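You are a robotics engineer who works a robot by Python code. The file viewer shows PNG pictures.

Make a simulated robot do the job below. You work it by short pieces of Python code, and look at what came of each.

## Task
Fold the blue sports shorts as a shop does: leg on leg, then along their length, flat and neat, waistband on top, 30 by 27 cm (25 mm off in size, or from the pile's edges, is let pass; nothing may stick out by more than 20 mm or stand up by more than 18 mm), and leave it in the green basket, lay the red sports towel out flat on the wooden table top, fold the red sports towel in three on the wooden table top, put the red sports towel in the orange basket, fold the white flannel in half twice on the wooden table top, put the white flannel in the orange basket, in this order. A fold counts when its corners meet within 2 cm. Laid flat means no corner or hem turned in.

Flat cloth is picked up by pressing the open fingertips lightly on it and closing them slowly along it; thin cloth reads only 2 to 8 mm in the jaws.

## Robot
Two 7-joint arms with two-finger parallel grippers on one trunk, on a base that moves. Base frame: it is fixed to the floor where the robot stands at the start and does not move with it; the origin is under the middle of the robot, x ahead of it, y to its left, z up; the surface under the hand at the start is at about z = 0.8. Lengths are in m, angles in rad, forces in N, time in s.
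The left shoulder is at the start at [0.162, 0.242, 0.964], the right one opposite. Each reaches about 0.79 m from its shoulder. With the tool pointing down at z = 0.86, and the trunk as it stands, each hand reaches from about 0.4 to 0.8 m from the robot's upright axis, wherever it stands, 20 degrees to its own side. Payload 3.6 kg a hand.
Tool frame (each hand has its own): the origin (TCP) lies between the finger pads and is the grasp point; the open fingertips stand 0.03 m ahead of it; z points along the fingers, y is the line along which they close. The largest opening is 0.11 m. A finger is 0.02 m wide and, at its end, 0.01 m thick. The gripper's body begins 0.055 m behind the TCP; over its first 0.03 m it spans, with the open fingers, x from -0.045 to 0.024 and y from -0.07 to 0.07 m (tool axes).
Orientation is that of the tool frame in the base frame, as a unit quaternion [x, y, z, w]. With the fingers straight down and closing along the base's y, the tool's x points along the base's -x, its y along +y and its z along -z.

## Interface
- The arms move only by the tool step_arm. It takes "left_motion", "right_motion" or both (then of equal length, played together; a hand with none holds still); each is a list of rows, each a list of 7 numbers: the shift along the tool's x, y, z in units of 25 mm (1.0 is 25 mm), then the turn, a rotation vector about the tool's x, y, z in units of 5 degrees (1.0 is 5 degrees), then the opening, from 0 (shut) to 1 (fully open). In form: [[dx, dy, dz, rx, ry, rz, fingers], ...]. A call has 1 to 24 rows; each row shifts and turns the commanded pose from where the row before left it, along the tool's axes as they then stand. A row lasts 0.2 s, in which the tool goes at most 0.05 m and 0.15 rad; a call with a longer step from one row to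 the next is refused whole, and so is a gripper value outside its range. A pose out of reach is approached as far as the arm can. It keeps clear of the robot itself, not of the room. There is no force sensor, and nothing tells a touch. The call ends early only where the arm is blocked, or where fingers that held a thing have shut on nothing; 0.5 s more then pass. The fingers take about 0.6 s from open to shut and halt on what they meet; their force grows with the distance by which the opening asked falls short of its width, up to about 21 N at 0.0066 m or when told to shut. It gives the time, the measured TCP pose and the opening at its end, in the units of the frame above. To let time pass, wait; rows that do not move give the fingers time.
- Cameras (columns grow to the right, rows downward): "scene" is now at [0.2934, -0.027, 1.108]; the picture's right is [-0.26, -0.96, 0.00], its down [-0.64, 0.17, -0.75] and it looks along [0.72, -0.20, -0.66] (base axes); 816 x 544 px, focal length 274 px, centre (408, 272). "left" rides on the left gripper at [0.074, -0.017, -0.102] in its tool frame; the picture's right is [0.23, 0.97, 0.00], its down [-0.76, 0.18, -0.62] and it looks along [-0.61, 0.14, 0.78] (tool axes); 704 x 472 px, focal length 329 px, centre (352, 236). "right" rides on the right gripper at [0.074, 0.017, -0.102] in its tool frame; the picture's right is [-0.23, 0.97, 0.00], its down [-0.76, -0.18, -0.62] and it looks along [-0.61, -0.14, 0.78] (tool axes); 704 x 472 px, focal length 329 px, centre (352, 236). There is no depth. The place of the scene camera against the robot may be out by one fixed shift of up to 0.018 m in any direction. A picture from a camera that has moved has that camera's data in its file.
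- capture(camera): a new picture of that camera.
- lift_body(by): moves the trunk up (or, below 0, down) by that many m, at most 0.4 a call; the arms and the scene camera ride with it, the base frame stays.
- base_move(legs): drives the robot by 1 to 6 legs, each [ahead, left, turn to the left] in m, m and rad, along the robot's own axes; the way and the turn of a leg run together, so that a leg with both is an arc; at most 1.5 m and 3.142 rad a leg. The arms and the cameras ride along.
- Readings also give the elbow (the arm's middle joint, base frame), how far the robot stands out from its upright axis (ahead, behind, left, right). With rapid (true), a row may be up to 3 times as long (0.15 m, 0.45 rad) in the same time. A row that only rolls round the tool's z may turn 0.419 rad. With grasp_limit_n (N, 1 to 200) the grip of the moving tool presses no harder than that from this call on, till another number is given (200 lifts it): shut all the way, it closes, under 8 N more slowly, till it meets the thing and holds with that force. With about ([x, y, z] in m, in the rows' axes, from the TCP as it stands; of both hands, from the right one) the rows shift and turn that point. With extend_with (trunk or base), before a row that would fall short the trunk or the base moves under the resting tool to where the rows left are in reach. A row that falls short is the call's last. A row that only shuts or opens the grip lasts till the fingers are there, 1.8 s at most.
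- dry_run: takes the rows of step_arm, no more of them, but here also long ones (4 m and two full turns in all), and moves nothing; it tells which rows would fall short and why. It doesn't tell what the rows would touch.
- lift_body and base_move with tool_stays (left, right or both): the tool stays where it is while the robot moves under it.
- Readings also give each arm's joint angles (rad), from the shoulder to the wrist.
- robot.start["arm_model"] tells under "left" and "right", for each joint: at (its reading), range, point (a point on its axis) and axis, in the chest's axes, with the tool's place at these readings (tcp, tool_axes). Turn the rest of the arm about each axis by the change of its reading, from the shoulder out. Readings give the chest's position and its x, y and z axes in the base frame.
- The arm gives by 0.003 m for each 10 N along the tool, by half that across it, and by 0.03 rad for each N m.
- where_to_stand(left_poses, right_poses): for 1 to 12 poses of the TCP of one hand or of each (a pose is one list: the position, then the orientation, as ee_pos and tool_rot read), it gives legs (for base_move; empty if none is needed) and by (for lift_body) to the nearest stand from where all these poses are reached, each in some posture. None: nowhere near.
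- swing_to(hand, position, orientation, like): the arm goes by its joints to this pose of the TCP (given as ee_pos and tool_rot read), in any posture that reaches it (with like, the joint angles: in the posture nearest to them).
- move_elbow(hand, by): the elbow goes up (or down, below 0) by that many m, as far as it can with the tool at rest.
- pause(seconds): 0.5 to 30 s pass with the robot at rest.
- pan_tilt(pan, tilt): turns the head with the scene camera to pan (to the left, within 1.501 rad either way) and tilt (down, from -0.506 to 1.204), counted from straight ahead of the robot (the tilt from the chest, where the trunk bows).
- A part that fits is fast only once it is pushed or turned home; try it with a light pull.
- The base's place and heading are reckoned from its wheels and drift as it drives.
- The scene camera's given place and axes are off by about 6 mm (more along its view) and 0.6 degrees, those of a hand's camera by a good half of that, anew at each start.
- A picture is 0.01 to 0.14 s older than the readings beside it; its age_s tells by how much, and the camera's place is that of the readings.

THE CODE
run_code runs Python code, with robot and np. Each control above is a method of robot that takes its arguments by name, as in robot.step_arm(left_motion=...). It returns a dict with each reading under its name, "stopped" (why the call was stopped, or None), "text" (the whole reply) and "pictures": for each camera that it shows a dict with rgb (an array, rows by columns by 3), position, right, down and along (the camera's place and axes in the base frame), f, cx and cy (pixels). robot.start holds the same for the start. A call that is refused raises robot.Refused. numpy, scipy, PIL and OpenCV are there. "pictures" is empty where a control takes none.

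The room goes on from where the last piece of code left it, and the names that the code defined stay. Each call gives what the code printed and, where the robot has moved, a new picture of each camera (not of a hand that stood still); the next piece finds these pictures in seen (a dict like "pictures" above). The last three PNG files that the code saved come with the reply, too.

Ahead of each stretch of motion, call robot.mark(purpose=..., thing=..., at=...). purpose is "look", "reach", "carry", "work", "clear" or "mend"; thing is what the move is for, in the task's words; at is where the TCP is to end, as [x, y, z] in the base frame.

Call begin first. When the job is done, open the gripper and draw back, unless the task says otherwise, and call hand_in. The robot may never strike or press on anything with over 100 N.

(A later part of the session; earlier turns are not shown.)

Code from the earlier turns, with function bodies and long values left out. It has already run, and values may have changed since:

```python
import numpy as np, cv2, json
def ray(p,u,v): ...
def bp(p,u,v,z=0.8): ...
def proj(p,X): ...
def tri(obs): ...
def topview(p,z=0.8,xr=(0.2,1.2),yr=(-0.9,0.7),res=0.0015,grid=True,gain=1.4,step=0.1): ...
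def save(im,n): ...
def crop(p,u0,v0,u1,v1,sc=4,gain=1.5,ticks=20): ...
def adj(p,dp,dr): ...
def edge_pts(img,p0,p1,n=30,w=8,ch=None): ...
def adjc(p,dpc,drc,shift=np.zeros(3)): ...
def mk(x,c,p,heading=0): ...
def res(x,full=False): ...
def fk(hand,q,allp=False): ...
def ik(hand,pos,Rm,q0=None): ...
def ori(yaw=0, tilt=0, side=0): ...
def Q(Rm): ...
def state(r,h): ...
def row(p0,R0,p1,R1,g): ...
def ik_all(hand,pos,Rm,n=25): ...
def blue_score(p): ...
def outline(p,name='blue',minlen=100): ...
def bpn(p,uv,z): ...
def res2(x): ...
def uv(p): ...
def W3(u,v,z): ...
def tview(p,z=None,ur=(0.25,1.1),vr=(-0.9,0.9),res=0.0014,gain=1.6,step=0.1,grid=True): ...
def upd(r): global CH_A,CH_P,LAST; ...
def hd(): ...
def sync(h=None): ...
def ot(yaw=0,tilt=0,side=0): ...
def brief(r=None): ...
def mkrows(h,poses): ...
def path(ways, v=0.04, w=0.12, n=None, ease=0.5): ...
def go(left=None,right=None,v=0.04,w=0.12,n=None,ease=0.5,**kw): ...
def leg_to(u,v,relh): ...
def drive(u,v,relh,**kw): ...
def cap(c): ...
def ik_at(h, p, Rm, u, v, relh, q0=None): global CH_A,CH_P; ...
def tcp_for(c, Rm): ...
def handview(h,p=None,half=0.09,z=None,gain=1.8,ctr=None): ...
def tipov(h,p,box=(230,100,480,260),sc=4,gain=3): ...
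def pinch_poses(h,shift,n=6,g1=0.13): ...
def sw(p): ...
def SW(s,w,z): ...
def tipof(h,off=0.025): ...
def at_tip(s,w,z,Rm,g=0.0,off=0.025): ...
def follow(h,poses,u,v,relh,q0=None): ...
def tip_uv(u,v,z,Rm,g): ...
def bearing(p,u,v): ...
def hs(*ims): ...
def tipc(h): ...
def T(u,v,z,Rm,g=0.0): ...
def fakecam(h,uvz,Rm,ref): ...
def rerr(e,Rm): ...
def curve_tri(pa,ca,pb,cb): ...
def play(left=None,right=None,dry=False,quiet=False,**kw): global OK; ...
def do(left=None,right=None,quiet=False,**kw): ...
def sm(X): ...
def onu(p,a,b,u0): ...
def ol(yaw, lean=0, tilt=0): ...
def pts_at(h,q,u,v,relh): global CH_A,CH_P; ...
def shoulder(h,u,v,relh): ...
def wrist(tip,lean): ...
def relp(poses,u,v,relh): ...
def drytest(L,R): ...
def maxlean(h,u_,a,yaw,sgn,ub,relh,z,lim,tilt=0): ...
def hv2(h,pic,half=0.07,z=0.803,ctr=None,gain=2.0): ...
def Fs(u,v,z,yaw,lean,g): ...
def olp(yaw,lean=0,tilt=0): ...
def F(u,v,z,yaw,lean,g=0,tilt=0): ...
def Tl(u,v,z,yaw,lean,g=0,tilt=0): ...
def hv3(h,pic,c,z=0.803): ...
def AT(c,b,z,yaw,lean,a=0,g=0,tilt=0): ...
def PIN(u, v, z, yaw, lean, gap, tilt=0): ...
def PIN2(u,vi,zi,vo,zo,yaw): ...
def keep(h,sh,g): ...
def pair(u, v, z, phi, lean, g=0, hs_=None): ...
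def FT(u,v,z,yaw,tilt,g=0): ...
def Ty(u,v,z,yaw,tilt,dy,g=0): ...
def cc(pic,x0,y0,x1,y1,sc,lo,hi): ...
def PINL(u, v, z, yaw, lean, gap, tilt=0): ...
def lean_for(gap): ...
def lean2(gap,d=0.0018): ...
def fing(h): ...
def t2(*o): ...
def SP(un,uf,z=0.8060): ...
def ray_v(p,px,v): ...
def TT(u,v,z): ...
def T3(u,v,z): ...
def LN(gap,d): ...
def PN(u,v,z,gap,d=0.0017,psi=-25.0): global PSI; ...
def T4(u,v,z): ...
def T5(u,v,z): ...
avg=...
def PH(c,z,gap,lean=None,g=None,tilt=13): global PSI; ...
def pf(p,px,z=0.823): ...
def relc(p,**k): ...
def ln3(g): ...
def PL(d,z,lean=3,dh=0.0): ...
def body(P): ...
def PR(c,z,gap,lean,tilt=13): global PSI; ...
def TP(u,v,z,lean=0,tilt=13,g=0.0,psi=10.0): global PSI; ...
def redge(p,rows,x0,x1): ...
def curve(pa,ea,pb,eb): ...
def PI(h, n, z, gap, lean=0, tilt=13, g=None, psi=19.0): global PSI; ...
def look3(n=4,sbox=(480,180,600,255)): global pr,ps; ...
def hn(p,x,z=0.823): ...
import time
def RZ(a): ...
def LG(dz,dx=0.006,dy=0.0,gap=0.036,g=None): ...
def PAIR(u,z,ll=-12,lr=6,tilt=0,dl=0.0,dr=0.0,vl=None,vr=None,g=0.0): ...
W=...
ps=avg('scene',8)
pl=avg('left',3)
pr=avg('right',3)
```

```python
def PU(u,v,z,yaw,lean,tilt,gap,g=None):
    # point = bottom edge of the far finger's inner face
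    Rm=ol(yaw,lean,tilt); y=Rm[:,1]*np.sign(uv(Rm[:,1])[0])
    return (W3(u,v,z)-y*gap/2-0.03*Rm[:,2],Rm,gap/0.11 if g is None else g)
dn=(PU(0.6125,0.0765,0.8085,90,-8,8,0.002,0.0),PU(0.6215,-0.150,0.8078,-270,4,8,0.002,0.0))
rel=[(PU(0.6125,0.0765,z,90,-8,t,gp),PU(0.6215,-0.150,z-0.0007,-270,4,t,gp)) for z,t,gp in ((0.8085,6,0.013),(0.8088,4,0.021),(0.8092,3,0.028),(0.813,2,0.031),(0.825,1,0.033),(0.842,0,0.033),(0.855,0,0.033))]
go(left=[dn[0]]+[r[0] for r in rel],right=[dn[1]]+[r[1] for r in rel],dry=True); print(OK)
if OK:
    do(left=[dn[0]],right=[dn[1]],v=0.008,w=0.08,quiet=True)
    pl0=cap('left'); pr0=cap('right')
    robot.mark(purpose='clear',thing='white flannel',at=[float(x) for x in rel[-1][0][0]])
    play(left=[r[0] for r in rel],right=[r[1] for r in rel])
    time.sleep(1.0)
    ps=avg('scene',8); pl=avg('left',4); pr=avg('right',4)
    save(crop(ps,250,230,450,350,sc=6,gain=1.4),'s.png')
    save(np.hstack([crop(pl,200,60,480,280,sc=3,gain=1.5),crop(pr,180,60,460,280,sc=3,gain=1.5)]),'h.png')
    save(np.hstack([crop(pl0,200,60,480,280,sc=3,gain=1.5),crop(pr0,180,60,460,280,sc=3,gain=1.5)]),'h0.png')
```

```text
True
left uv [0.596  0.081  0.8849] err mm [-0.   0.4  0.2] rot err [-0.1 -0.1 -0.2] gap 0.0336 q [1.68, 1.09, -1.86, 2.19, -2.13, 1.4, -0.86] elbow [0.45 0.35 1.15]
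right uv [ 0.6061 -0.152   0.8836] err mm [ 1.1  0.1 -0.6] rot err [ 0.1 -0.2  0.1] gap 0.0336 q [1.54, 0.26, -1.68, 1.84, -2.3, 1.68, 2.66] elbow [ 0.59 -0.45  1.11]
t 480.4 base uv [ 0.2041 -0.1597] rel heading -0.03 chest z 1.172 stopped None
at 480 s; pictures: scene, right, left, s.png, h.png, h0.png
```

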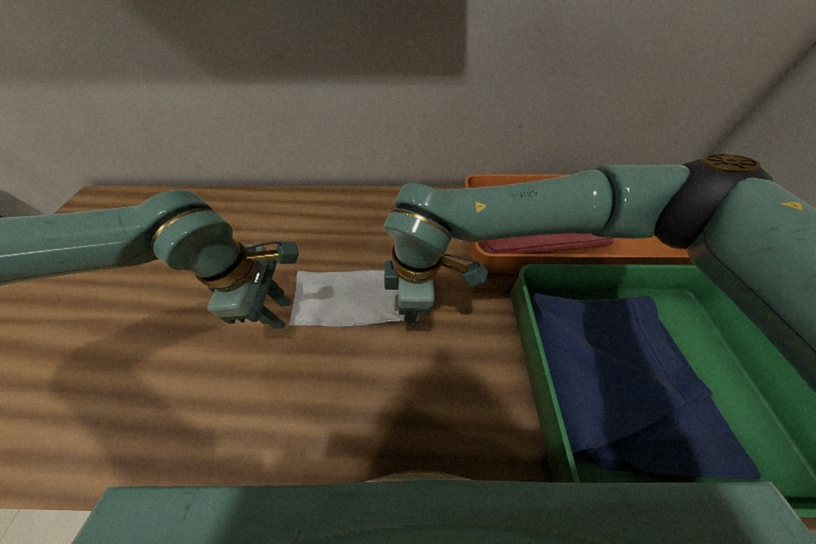

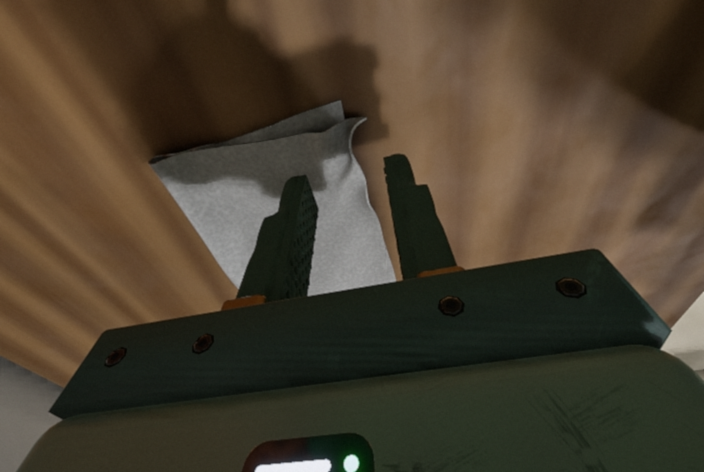

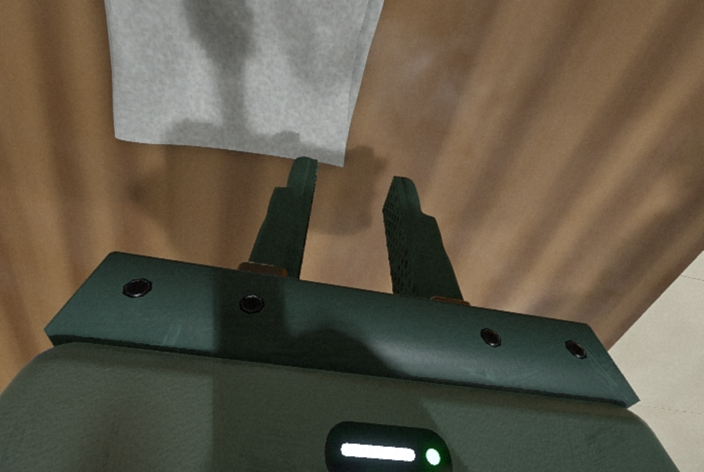

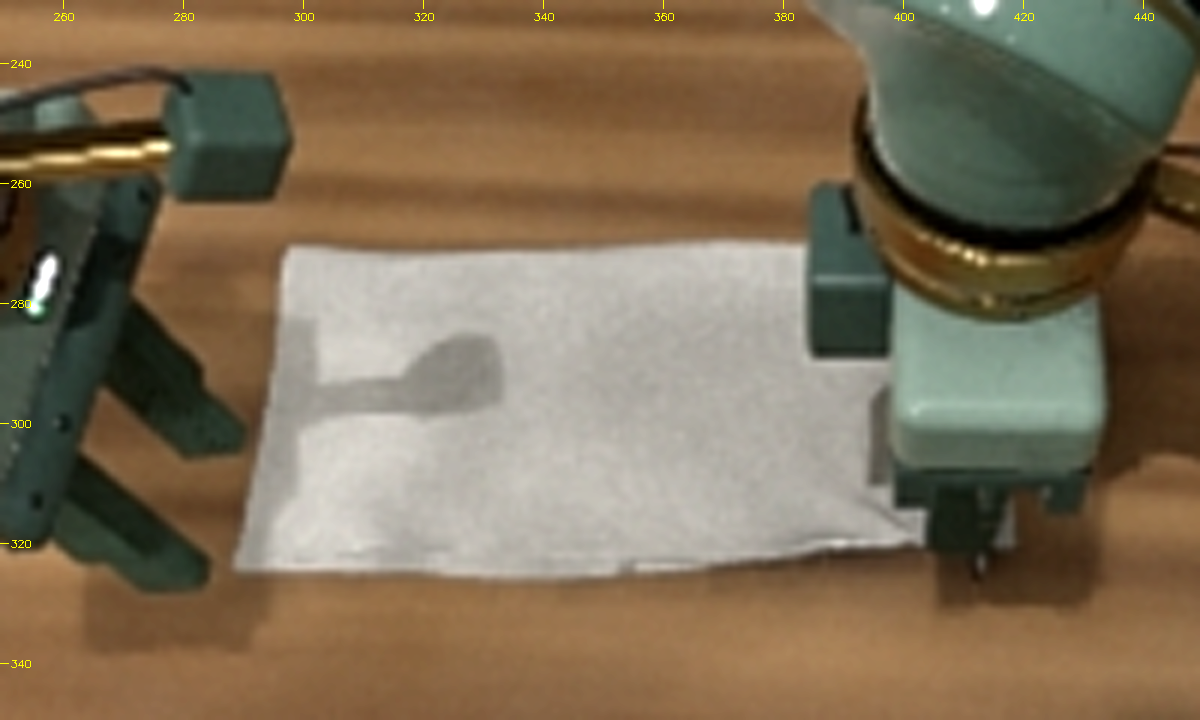

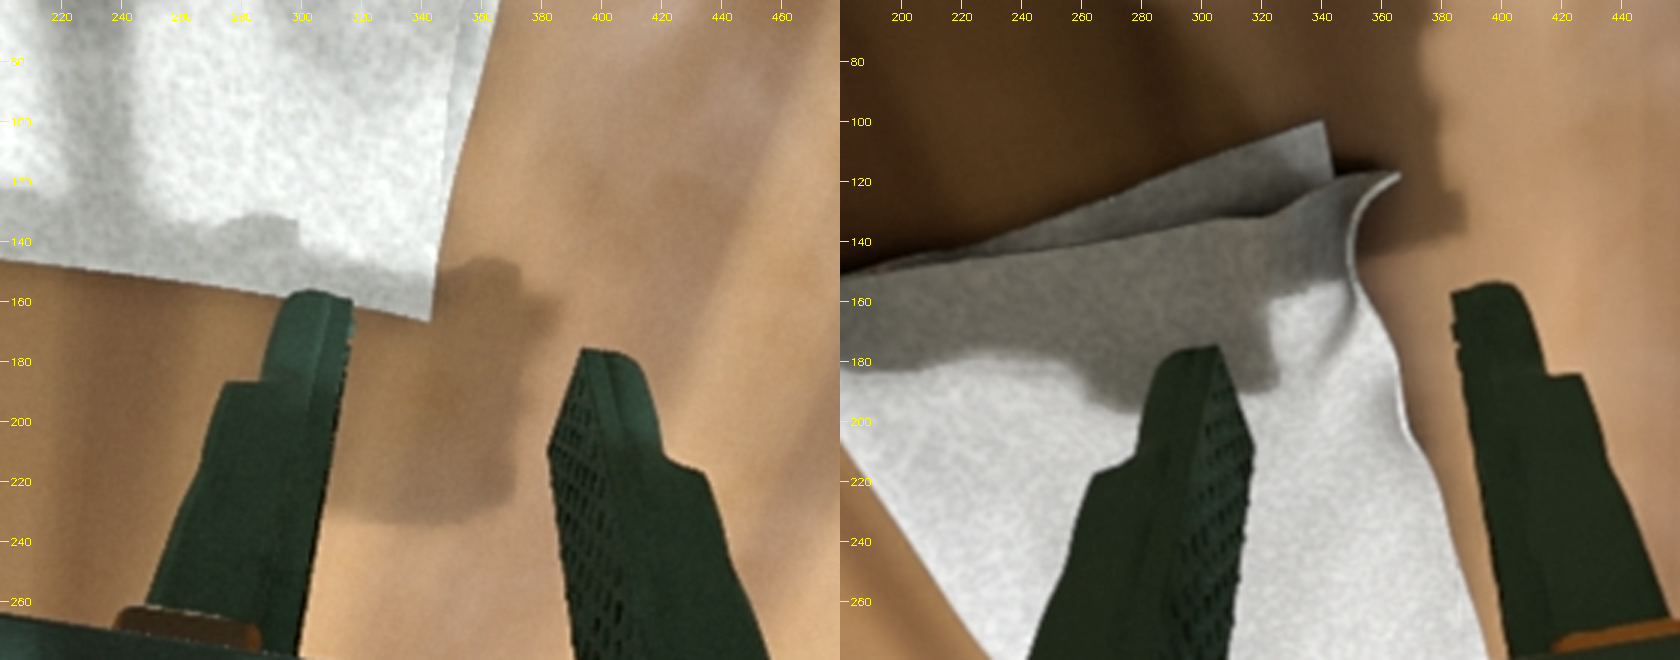

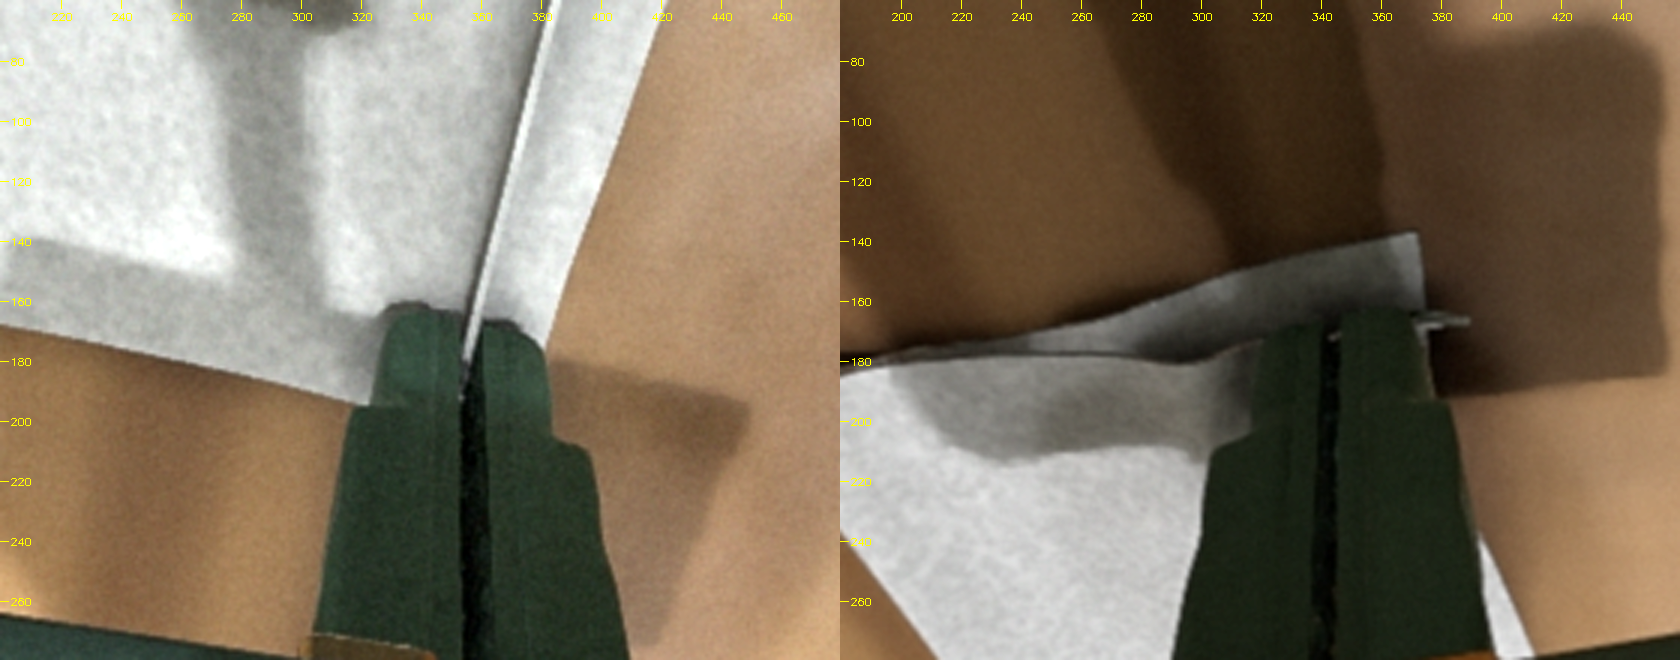

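```python
print('flap tip',t2((pr,366,117.5),(ps,412.5,325.5)),[np.round(uv(bp(pr,366,117.5,z)),4) for z in (0.802,0.81,0.82)])
print('base tip',t2((pr,340.5,99.5),(ps,419,321)),t2((pr,340.5,99.5),(pr0,371.5,137)),np.round(uv(bp(pr,340.5,99.5,0.801)),4))
save(crop(pr,300,80,400,220,sc=7,gain=2.2,ticks=10),'r.png')
save(np.hstack([tview(pr,0.803,(0.57,0.75),(-0.20,-0.04),res=0.00022,step=0.02,gain=1.6),tview(pl,0.803,(0.57,0.75),(-0.04,0.12),res=0.00022,step=0.02,gain=1.4)][::-1]),'t.png')
```

```text
flap tip (array([ 0.5973, -0.1546,  0.7947]), [array([ 0.1, -0.2]), array([-0. , -0.1])]) [array([ 0.5971, -0.1576,  0.802 ]), array([ 0.5967, -0.161 ,  0.81  ]), array([ 0.5963, -0.1653,  0.82  ])]
base tip (array([ 0.6084, -0.1675,  0.793 ]), [array([ 0.8, -1.5]), array([-0.3, -0.3])]) (array([ 0.6078, -0.1722,  0.8076]), [array([-0.9, -0.4]), array([1.2, 0.4])]) [ 0.6081 -0.1696  0.801 ]
at 480 s; pictures: r.png, t.png
```

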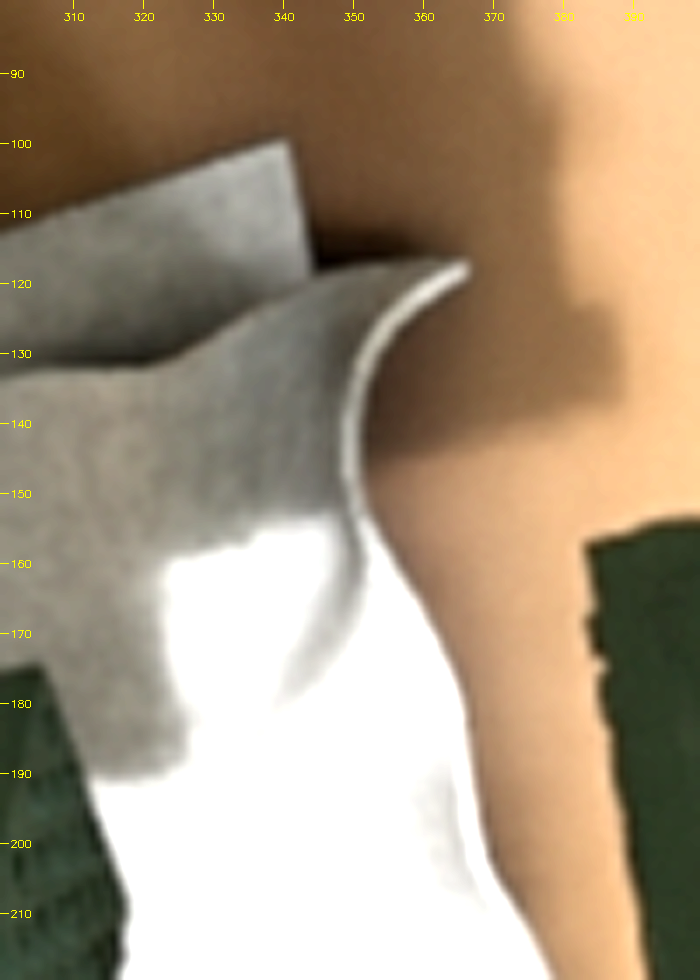

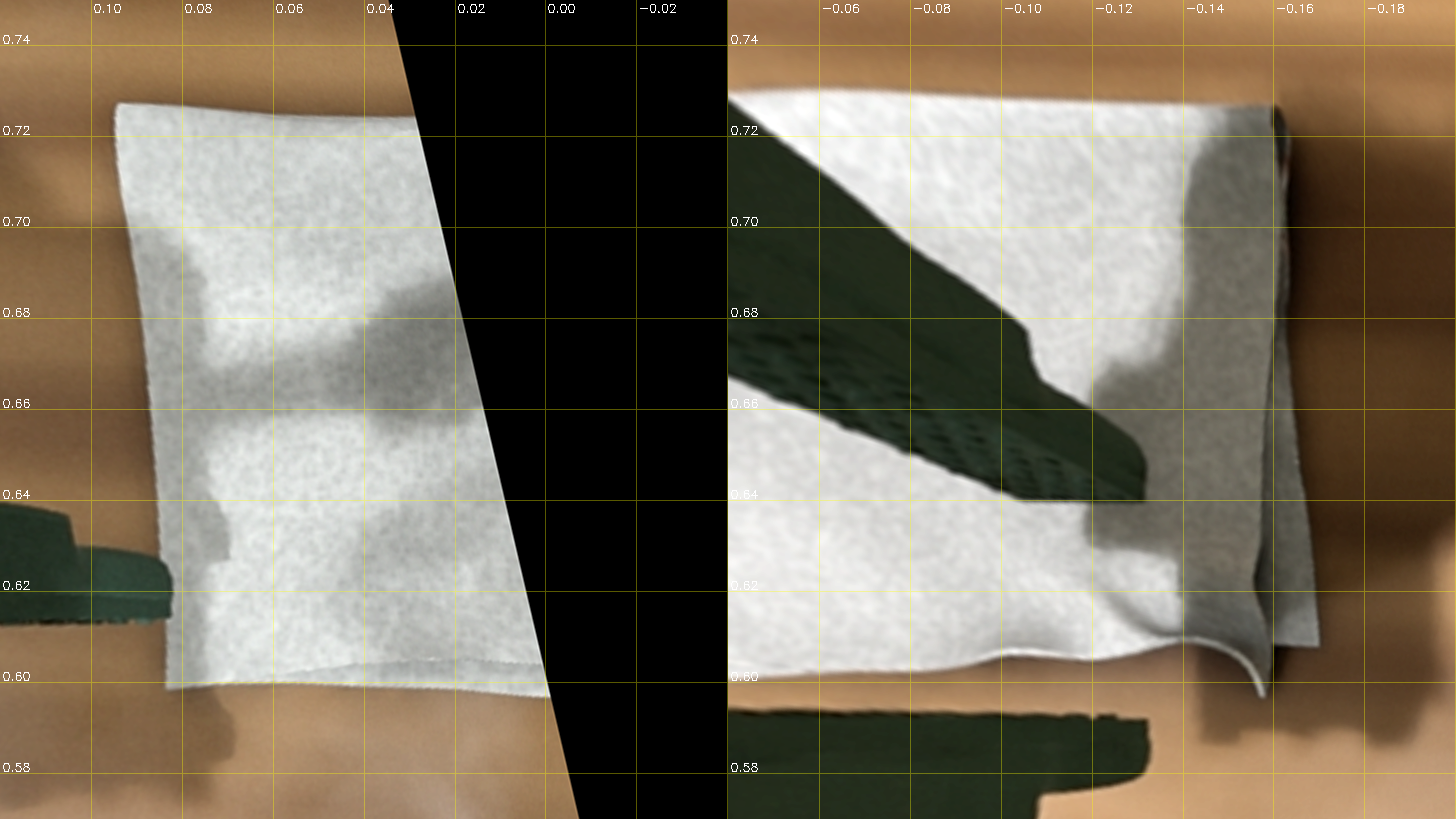

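```python
def RS(u,v,z,g=0.0): return T(u,v,z,ol(-270,0,0),g)
wl=[Tl(0.625,0.079,0.852,135,-5,0.33),PINL(0.652,0.061,0.828,180,-2.5,0.038),PINL(0.652,0.061,0.8065,180,-2.5,0.038)]
wr=[RS(0.612,-0.135,0.845,0.08),RS(0.614,-0.120,0.826),RS(0.614,-0.120,0.8075)]
robot.mark(purpose='work',thing='white flannel',at=[float(x) for x in RS(0.611,-0.160,0.805)[0]])
do(left=wl,right=wr,v=0.018,w=0.14)
ps=avg('scene',4); pl=avg('left',3); pr=avg('right',3)
save(np.hstack([crop(pl,200,40,480,280,sc=3,gain=1.5),crop(pr,200,40,480,280,sc=3,gain=1.8)]),'h.png')
```

```text
left uv [0.6518 0.0809 0.8356] err mm [-0.2 -0.4 -0. ] rot err [-0.1 -0.1 -0.2] gap 0.0366 q [1.46, 0.92, -1.69, 1.91, -2.27, 1.51, 0.59] elbow [0.49 0.31 1.11]
right uv [ 0.6151 -0.1198  0.8377] err mm [1.1 0.2 0.2] rot err [-0.  -0.2  0. ] gap 0.0 q [1.48, 0.09, -1.74, 1.62, -2.34, 1.66, 2.64] elbow [ 0.59 -0.4   1.09]
t 484.6 base uv [ 0.2041 -0.1597] rel heading -0.03 chest z 1.172 stopped None
at 485 s; pictures: scene, right, left, h.png
```

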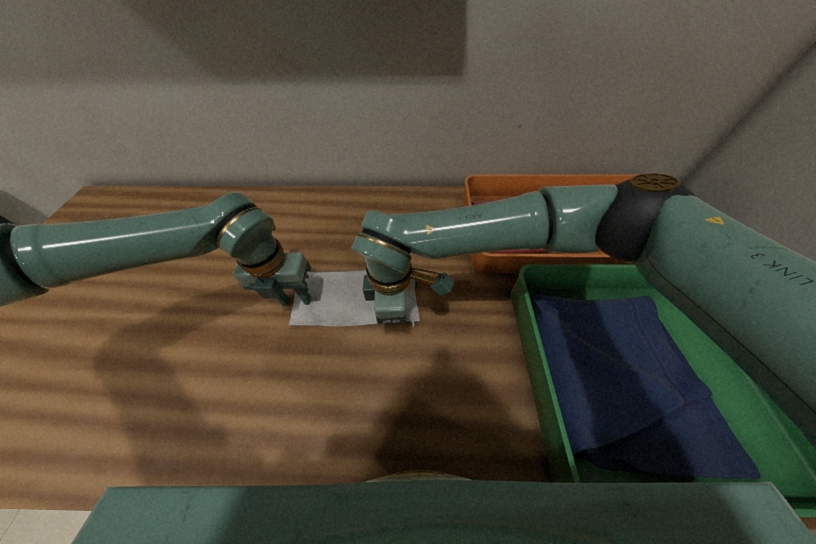

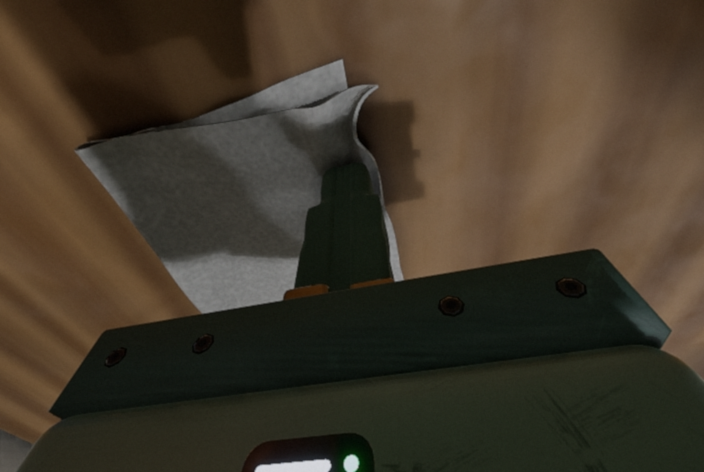

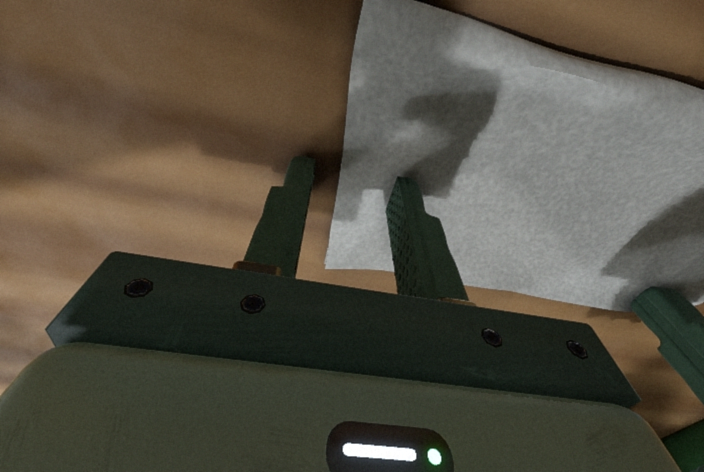

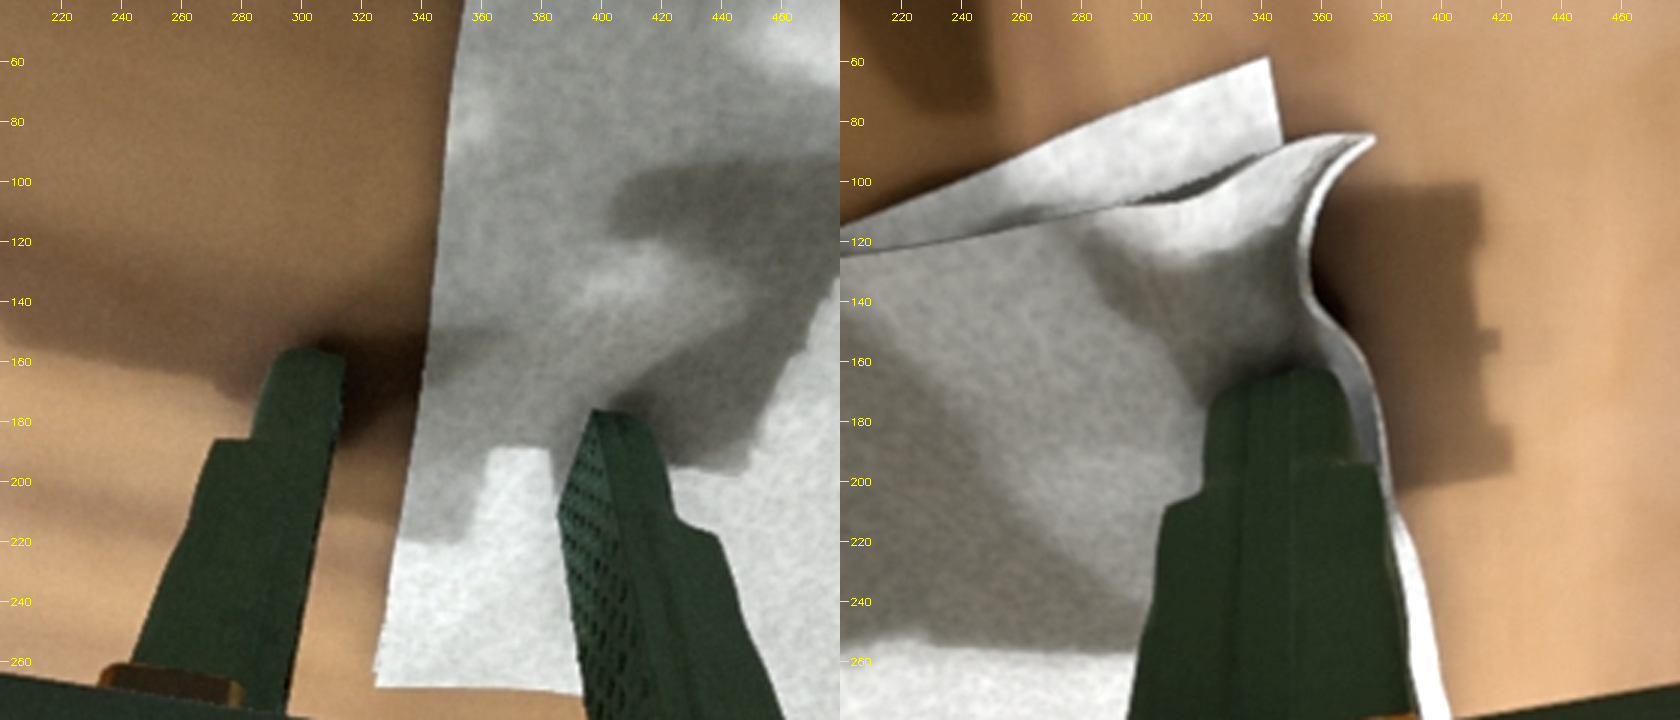

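```python
pr1=pr
Lpin=PINL(0.652,0.061,0.8026,180,lean2(0.038,0.0016),0.038)
wr=[RS(0.6135,-0.122,0.8060),RS(0.613,-0.140,0.8056),RS(0.613,-0.156,0.8052)]
do(left=[Lpin]*3,right=wr,v=0.006)
ps=avg('scene',4); pl=avg('left',3); pr=avg('right',3)
save(np.hstack([crop(pl,200,40,480,280,sc=3,gain=1.5),crop(pr,200,40,480,280,sc=3,gain=1.8)]),'h.png')
```

```text
left uv [0.6525 0.0805 0.8341] err mm [ 0.5 -0.6  2.2] rot err [-0.1 -0.  -0.2] gap 0.0364 q [1.45, 0.92, -1.7, 1.91, -2.27, 1.51, 0.59] elbow [0.49 0.31 1.11]
right uv [ 0.6138 -0.1558  0.8353] err mm [0.8 0.2 0.1] rot err [-0.  -0.2  0. ] gap 0.0 q [1.48, 0.2, -1.76, 1.72, -2.35, 1.65, 2.64] elbow [ 0.58 -0.44  1.09]
t 486.5 base uv [ 0.2041 -0.1597] rel heading -0.03 chest z 1.1721 stopped None
at 487 s; pictures: scene, right, h.png
```

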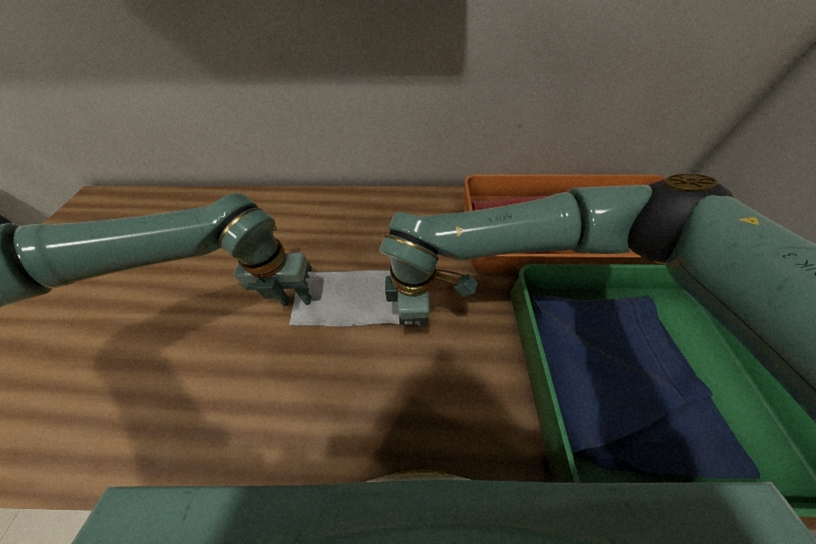

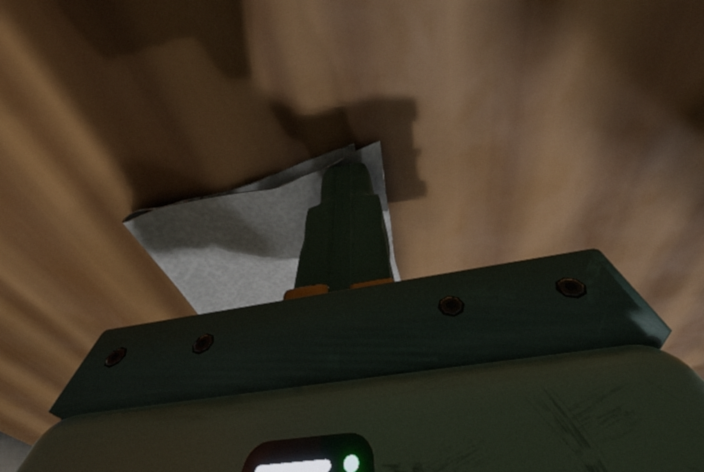

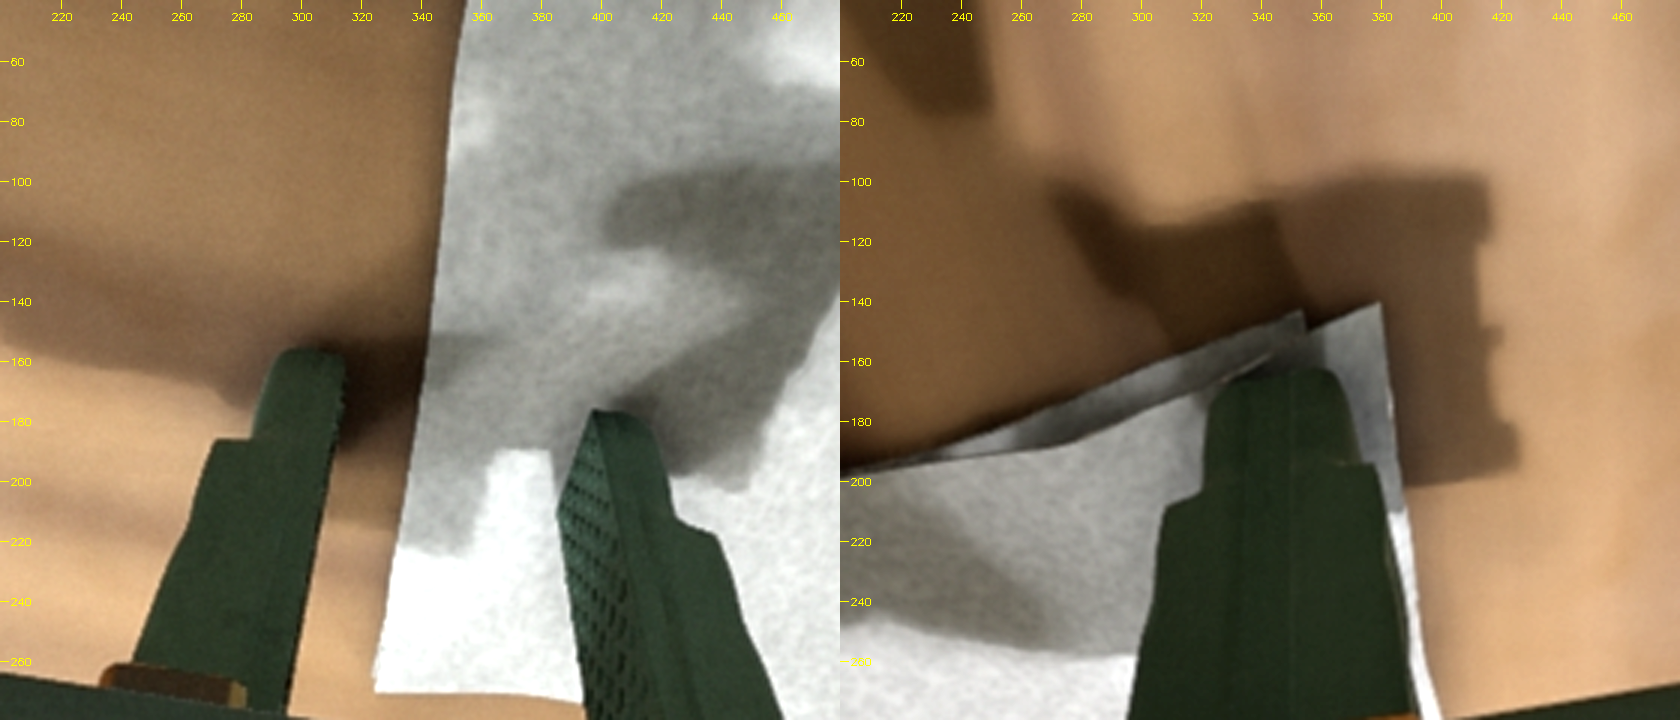

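```python
print('flap',np.round(uv(bp(pr,379.5,140.5,0.803)),4),'base',np.round(uv(bp(pr,353.5,143,0.802)),4))
Lpin=PINL(0.652,0.061,0.8034,180,lean2(0.038,0.0016),0.038)
wr=[RS(0.613,-0.156,0.8030),RS(0.619,-0.1565,0.8030)]
do(left=[Lpin]*2,right=wr,v=0.003)
pr=avg('right',3)
save(crop(pr,100,60,480,280,sc=3,gain=1.8),'h.png')
```

```text
flap [ 0.5991 -0.1731  0.803 ] base [ 0.6098 -0.174   0.802 ]
left uv [0.6526 0.0805 0.8342] err mm [ 0.6 -0.7  1.5] rot err [-0.1 -0.  -0.2] gap 0.0364 q [1.46, 0.92, -1.7, 1.91, -2.27, 1.51, 0.59] elbow [0.49 0.31 1.11]
right uv [ 0.619  -0.1565  0.8334] err mm [0.  0.  0.4] rot err [-0.  -0.2  0.2] gap 0.0 q [1.48, 0.2, -1.76, 1.7, -2.35, 1.65, 2.62] elbow [ 0.58 -0.44  1.09]
t 487.6 base uv [ 0.2041 -0.1597] rel heading -0.03 chest z 1.1721 stopped None
at 488 s; pictures: scene, right, h.png
```

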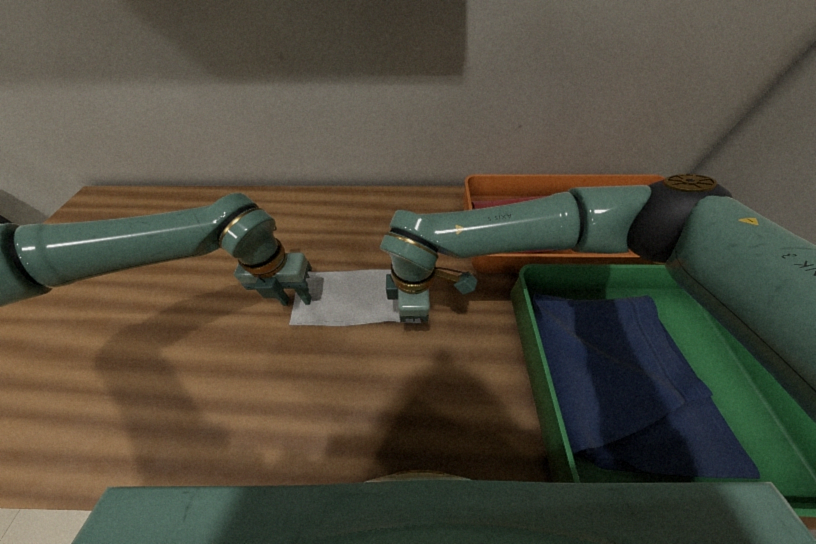

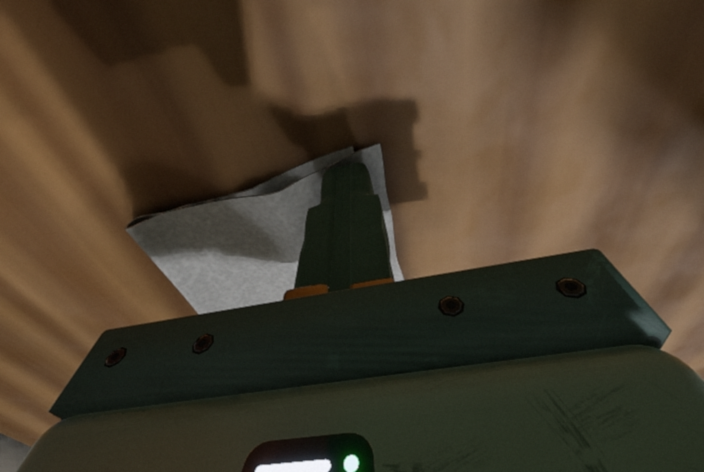

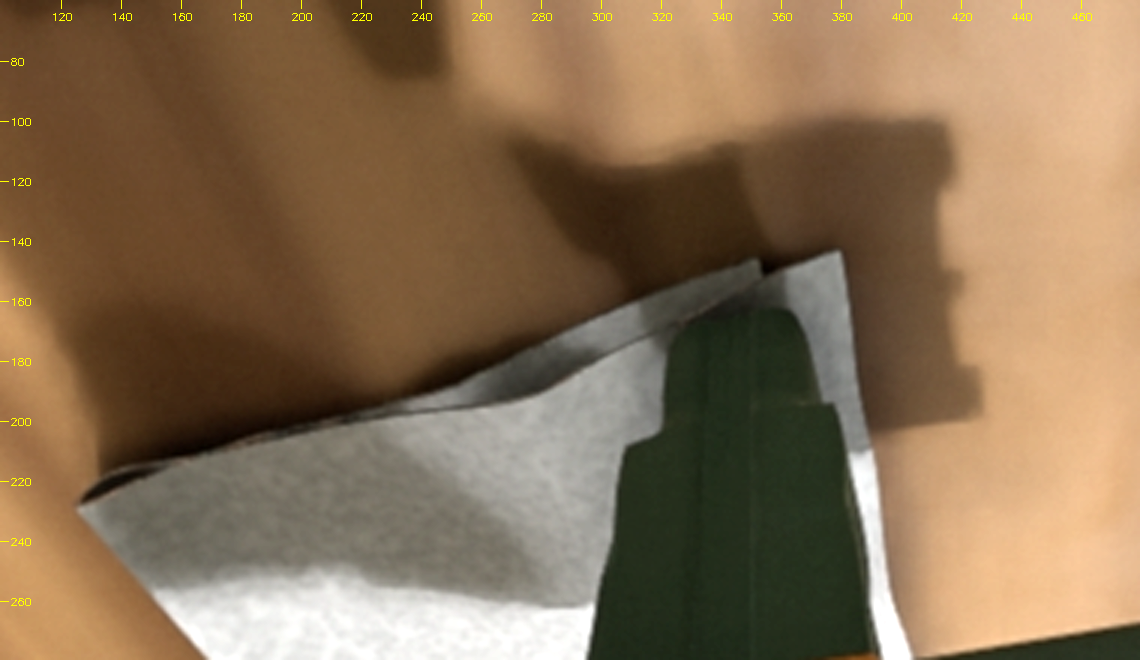

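```python
def ln4(gap,d=0.0026): return -min(5.5,np.degrees(np.arcsin(min(1,d/(gap+0.006)))))
gaps=[0.0365,0.0335,0.030,0.0268,0.0235,0.020,0.017,0.017,0.017,0.017,0.017,0.017]
rowsL=[PINL(0.652,0.061,0.8036,180,ln4(g),g) for g in gaps]
parkR=Tl(0.635,-0.285,0.925,-185,30,0.42)
PRr=path({'right':[RS(0.619,-0.158,0.835,0.05),Tl(0.625,-0.20,0.89,-240,12,0.25),parkR]},0.03,0.145)['right']
print(len(PRr))
while len(rowsL)<len(PRr): rowsL.insert(0,rowsL[0])
while len(PRr)<len(rowsL): PRr.append(PRr[-1])
robot.mark(purpose='reach',thing='white flannel',at=[float(x) for x in rowsL[-1][0]])
play(left=rowsL,right=PRr,dry=True)
if OK: play(left=rowsL,right=PRr)
ps=avg('scene',4); pl=avg('left',3); pr=avg('right',3)
save(crop(pl,240,40,460,300,sc=4,gain=1.5),'h.png')
save(crop(ps,250,240,450,350,sc=6,gain=1.4),'s.png')
```

```text
15
left uv [0.652  0.0729 0.8345] err mm [0.  0.6 1.9] rot err [-0.  -0.4 -0. ] gap 0.0168 q [1.45, 0.93, -1.69, 1.91, -2.22, 1.45, 0.6] elbow [0.49 0.31 1.11]
right uv [ 0.635  -0.2998  0.9512] err mm [0.  0.2 0.2] rot err [ 0.2 -0.3 -0.1] gap 0.0448 q [1.6, 0.96, -1.6, 2.08, -1.77, 1.2, 0.8] elbow [ 0.48 -0.64  1.14]
t 491.0 base uv [ 0.2041 -0.1597] rel heading -0.03 chest z 1.1718 stopped None
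at 491 s; pictures: scene, right, left, h.png, s.png
```

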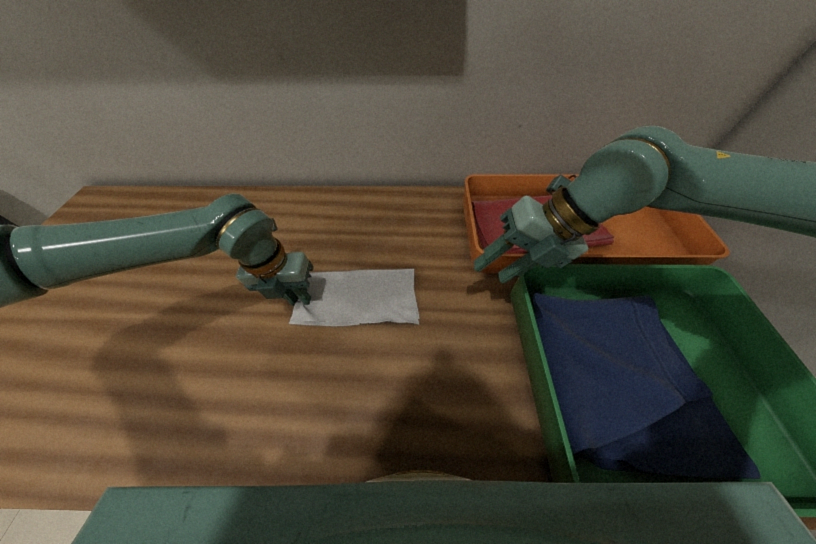

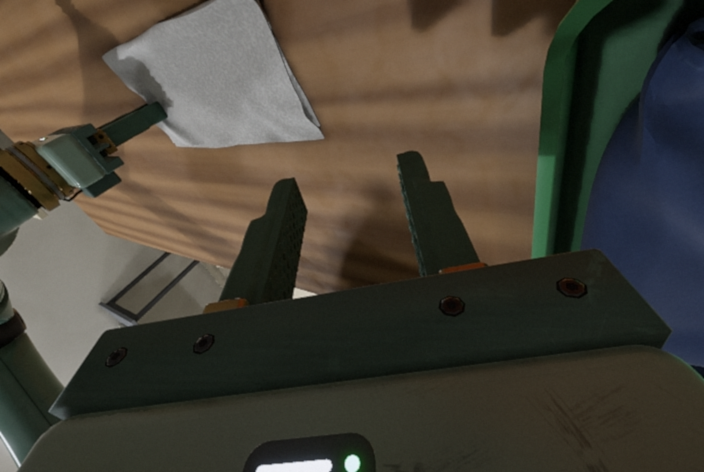

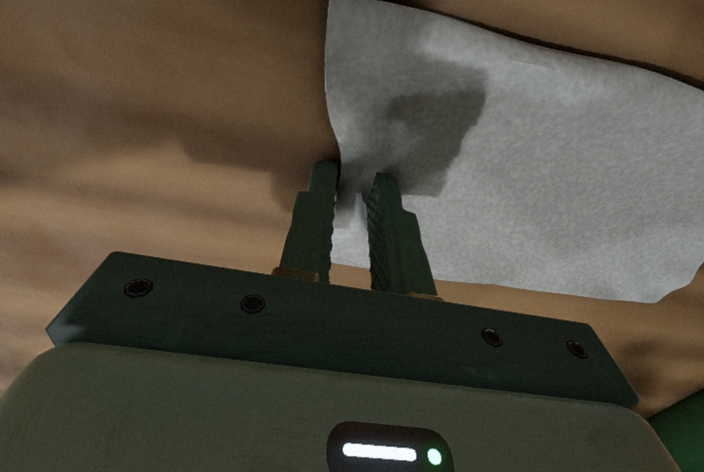

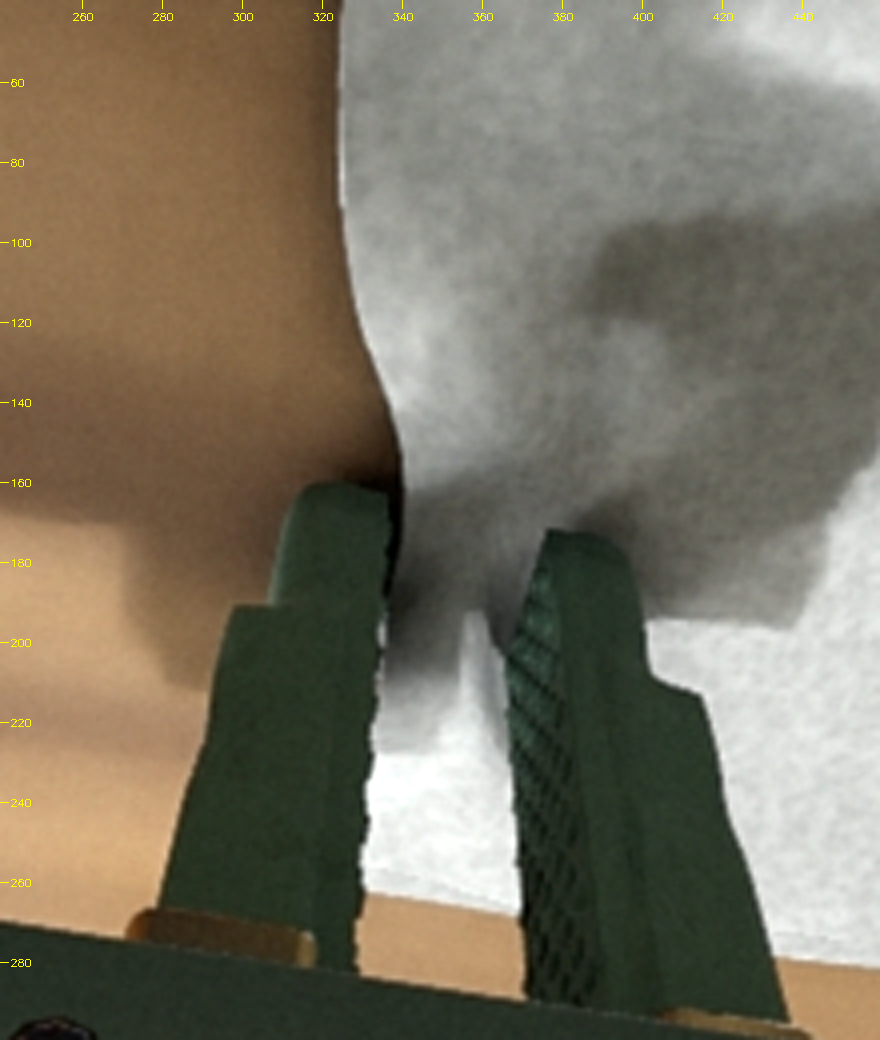

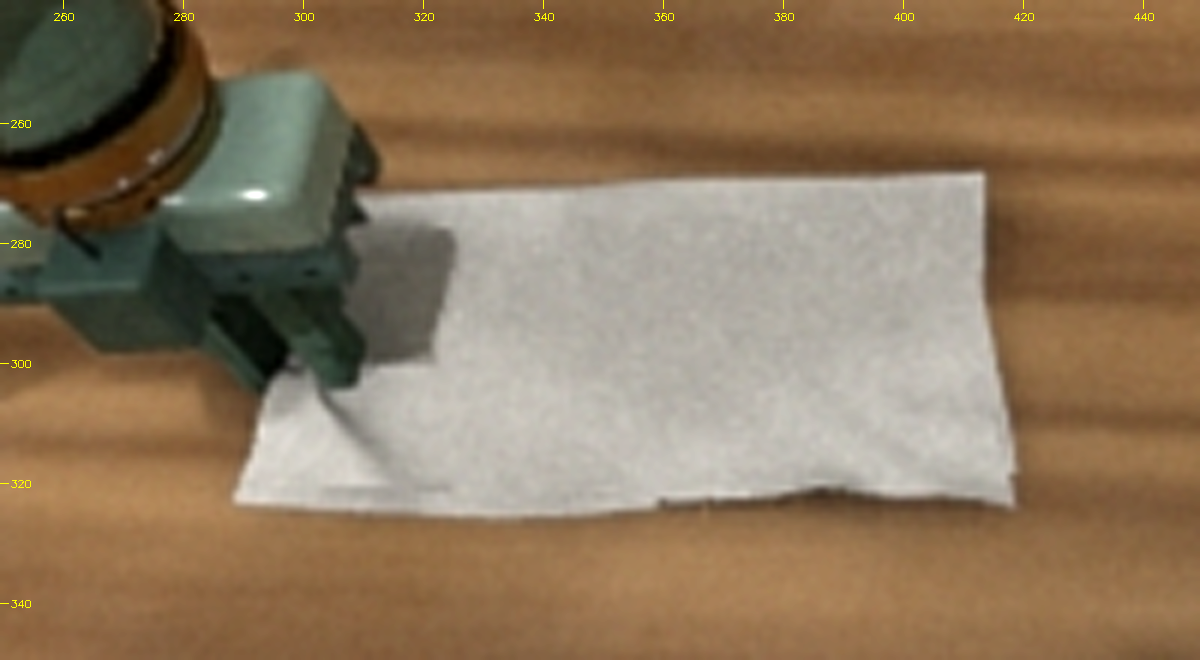

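```python
sHalf=ps; rHalf=pr
print('right corners flap/base',np.round(uv(bp(ps,418.5,323.7,0.803)),4),np.round(uv(bp(ps,418.8,318,0.802)),4),'tube end',np.round(uv(bp(ps,413.5,268,0.808)),4))
p1=PINL(0.652,0.061,0.8038,180,-5,0.012); p2=PINL(0.652,0.061,0.8040,180,-5,0.006)
play(left=[(p1[0],p1[1],0.0),(p2[0],p2[1],0.0),(p2[0],p2[1],0.0)])
pl0=cap('left')
tg=Tl(0.6525,0.055,0.836,180,-6)
robot.mark(purpose='work',thing='white flannel',at=[float(x) for x in tg[0]])
do(left=[tg],v=0.012)
ps=avg('scene',4); pl=avg('left',3); pr=avg('right',3)
save(np.hstack([crop(pl0,240,40,460,300,sc=3,gain=1.5),crop(pl,240,40,460,300,sc=3,gain=1.5)]),'h.png')
save(crop(ps,250,240,450,350,sc=6,gain=1.4),'s.png')
save(crop(pr,60,0,360,180,sc=4,gain=1.5),'r.png')
```

```text
right corners flap/base [ 0.5972 -0.1666  0.803 ] [ 0.6099 -0.1675  0.802 ] tube end [ 0.7293 -0.1591  0.808 ]
left uv [0.6516 0.0658 0.8356] err mm [-0.4 -0.8  2. ] rot err [-0.1 -0.4 -0.1] gap 0.003 q [1.46, 0.91, -1.7, 1.92, -2.24, 1.46, 0.62] elbow [0.49 0.31 1.11]
right uv [ 0.6351 -0.3     0.9517] err mm [0.1 0.  0.7] rot err [ 0.1 -0.1 -0.2] gap 0.0448 q [1.61, 0.96, -1.6, 2.08, -1.77, 1.2, 0.8] elbow [ 0.48 -0.64  1.14]
t 491.8 base uv [ 0.2041 -0.1597] rel heading -0.03 chest z 1.1718 stopped None
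left uv [0.6526 0.0578 0.866 ] err mm [ 0.1 -0.4  0.2] rot err [ 0.2 -0.4 -0.1] gap 0.0026 q [1.51, 0.91, -1.67, 1.96, -2.2, 1.52, 0.62] elbow [0.49 0.31 1.12]
right uv [ 0.6356 -0.2999  0.9516] err mm [0.6 0.1 0.6] rot err [ 0.1 -0.2 -0.4] gap 0.0448 q [1.61, 0.96, -1.6, 2.08, -1.77, 1.2, 0.8] elbow [ 0.48 -0.64  1.14]
t 493.2 base uv [ 0.2041 -0.1597] rel heading -0.03 chest z 1.1717 stopped None
at 493 s; pictures: scene, left, h.png, s.png, r.png
```

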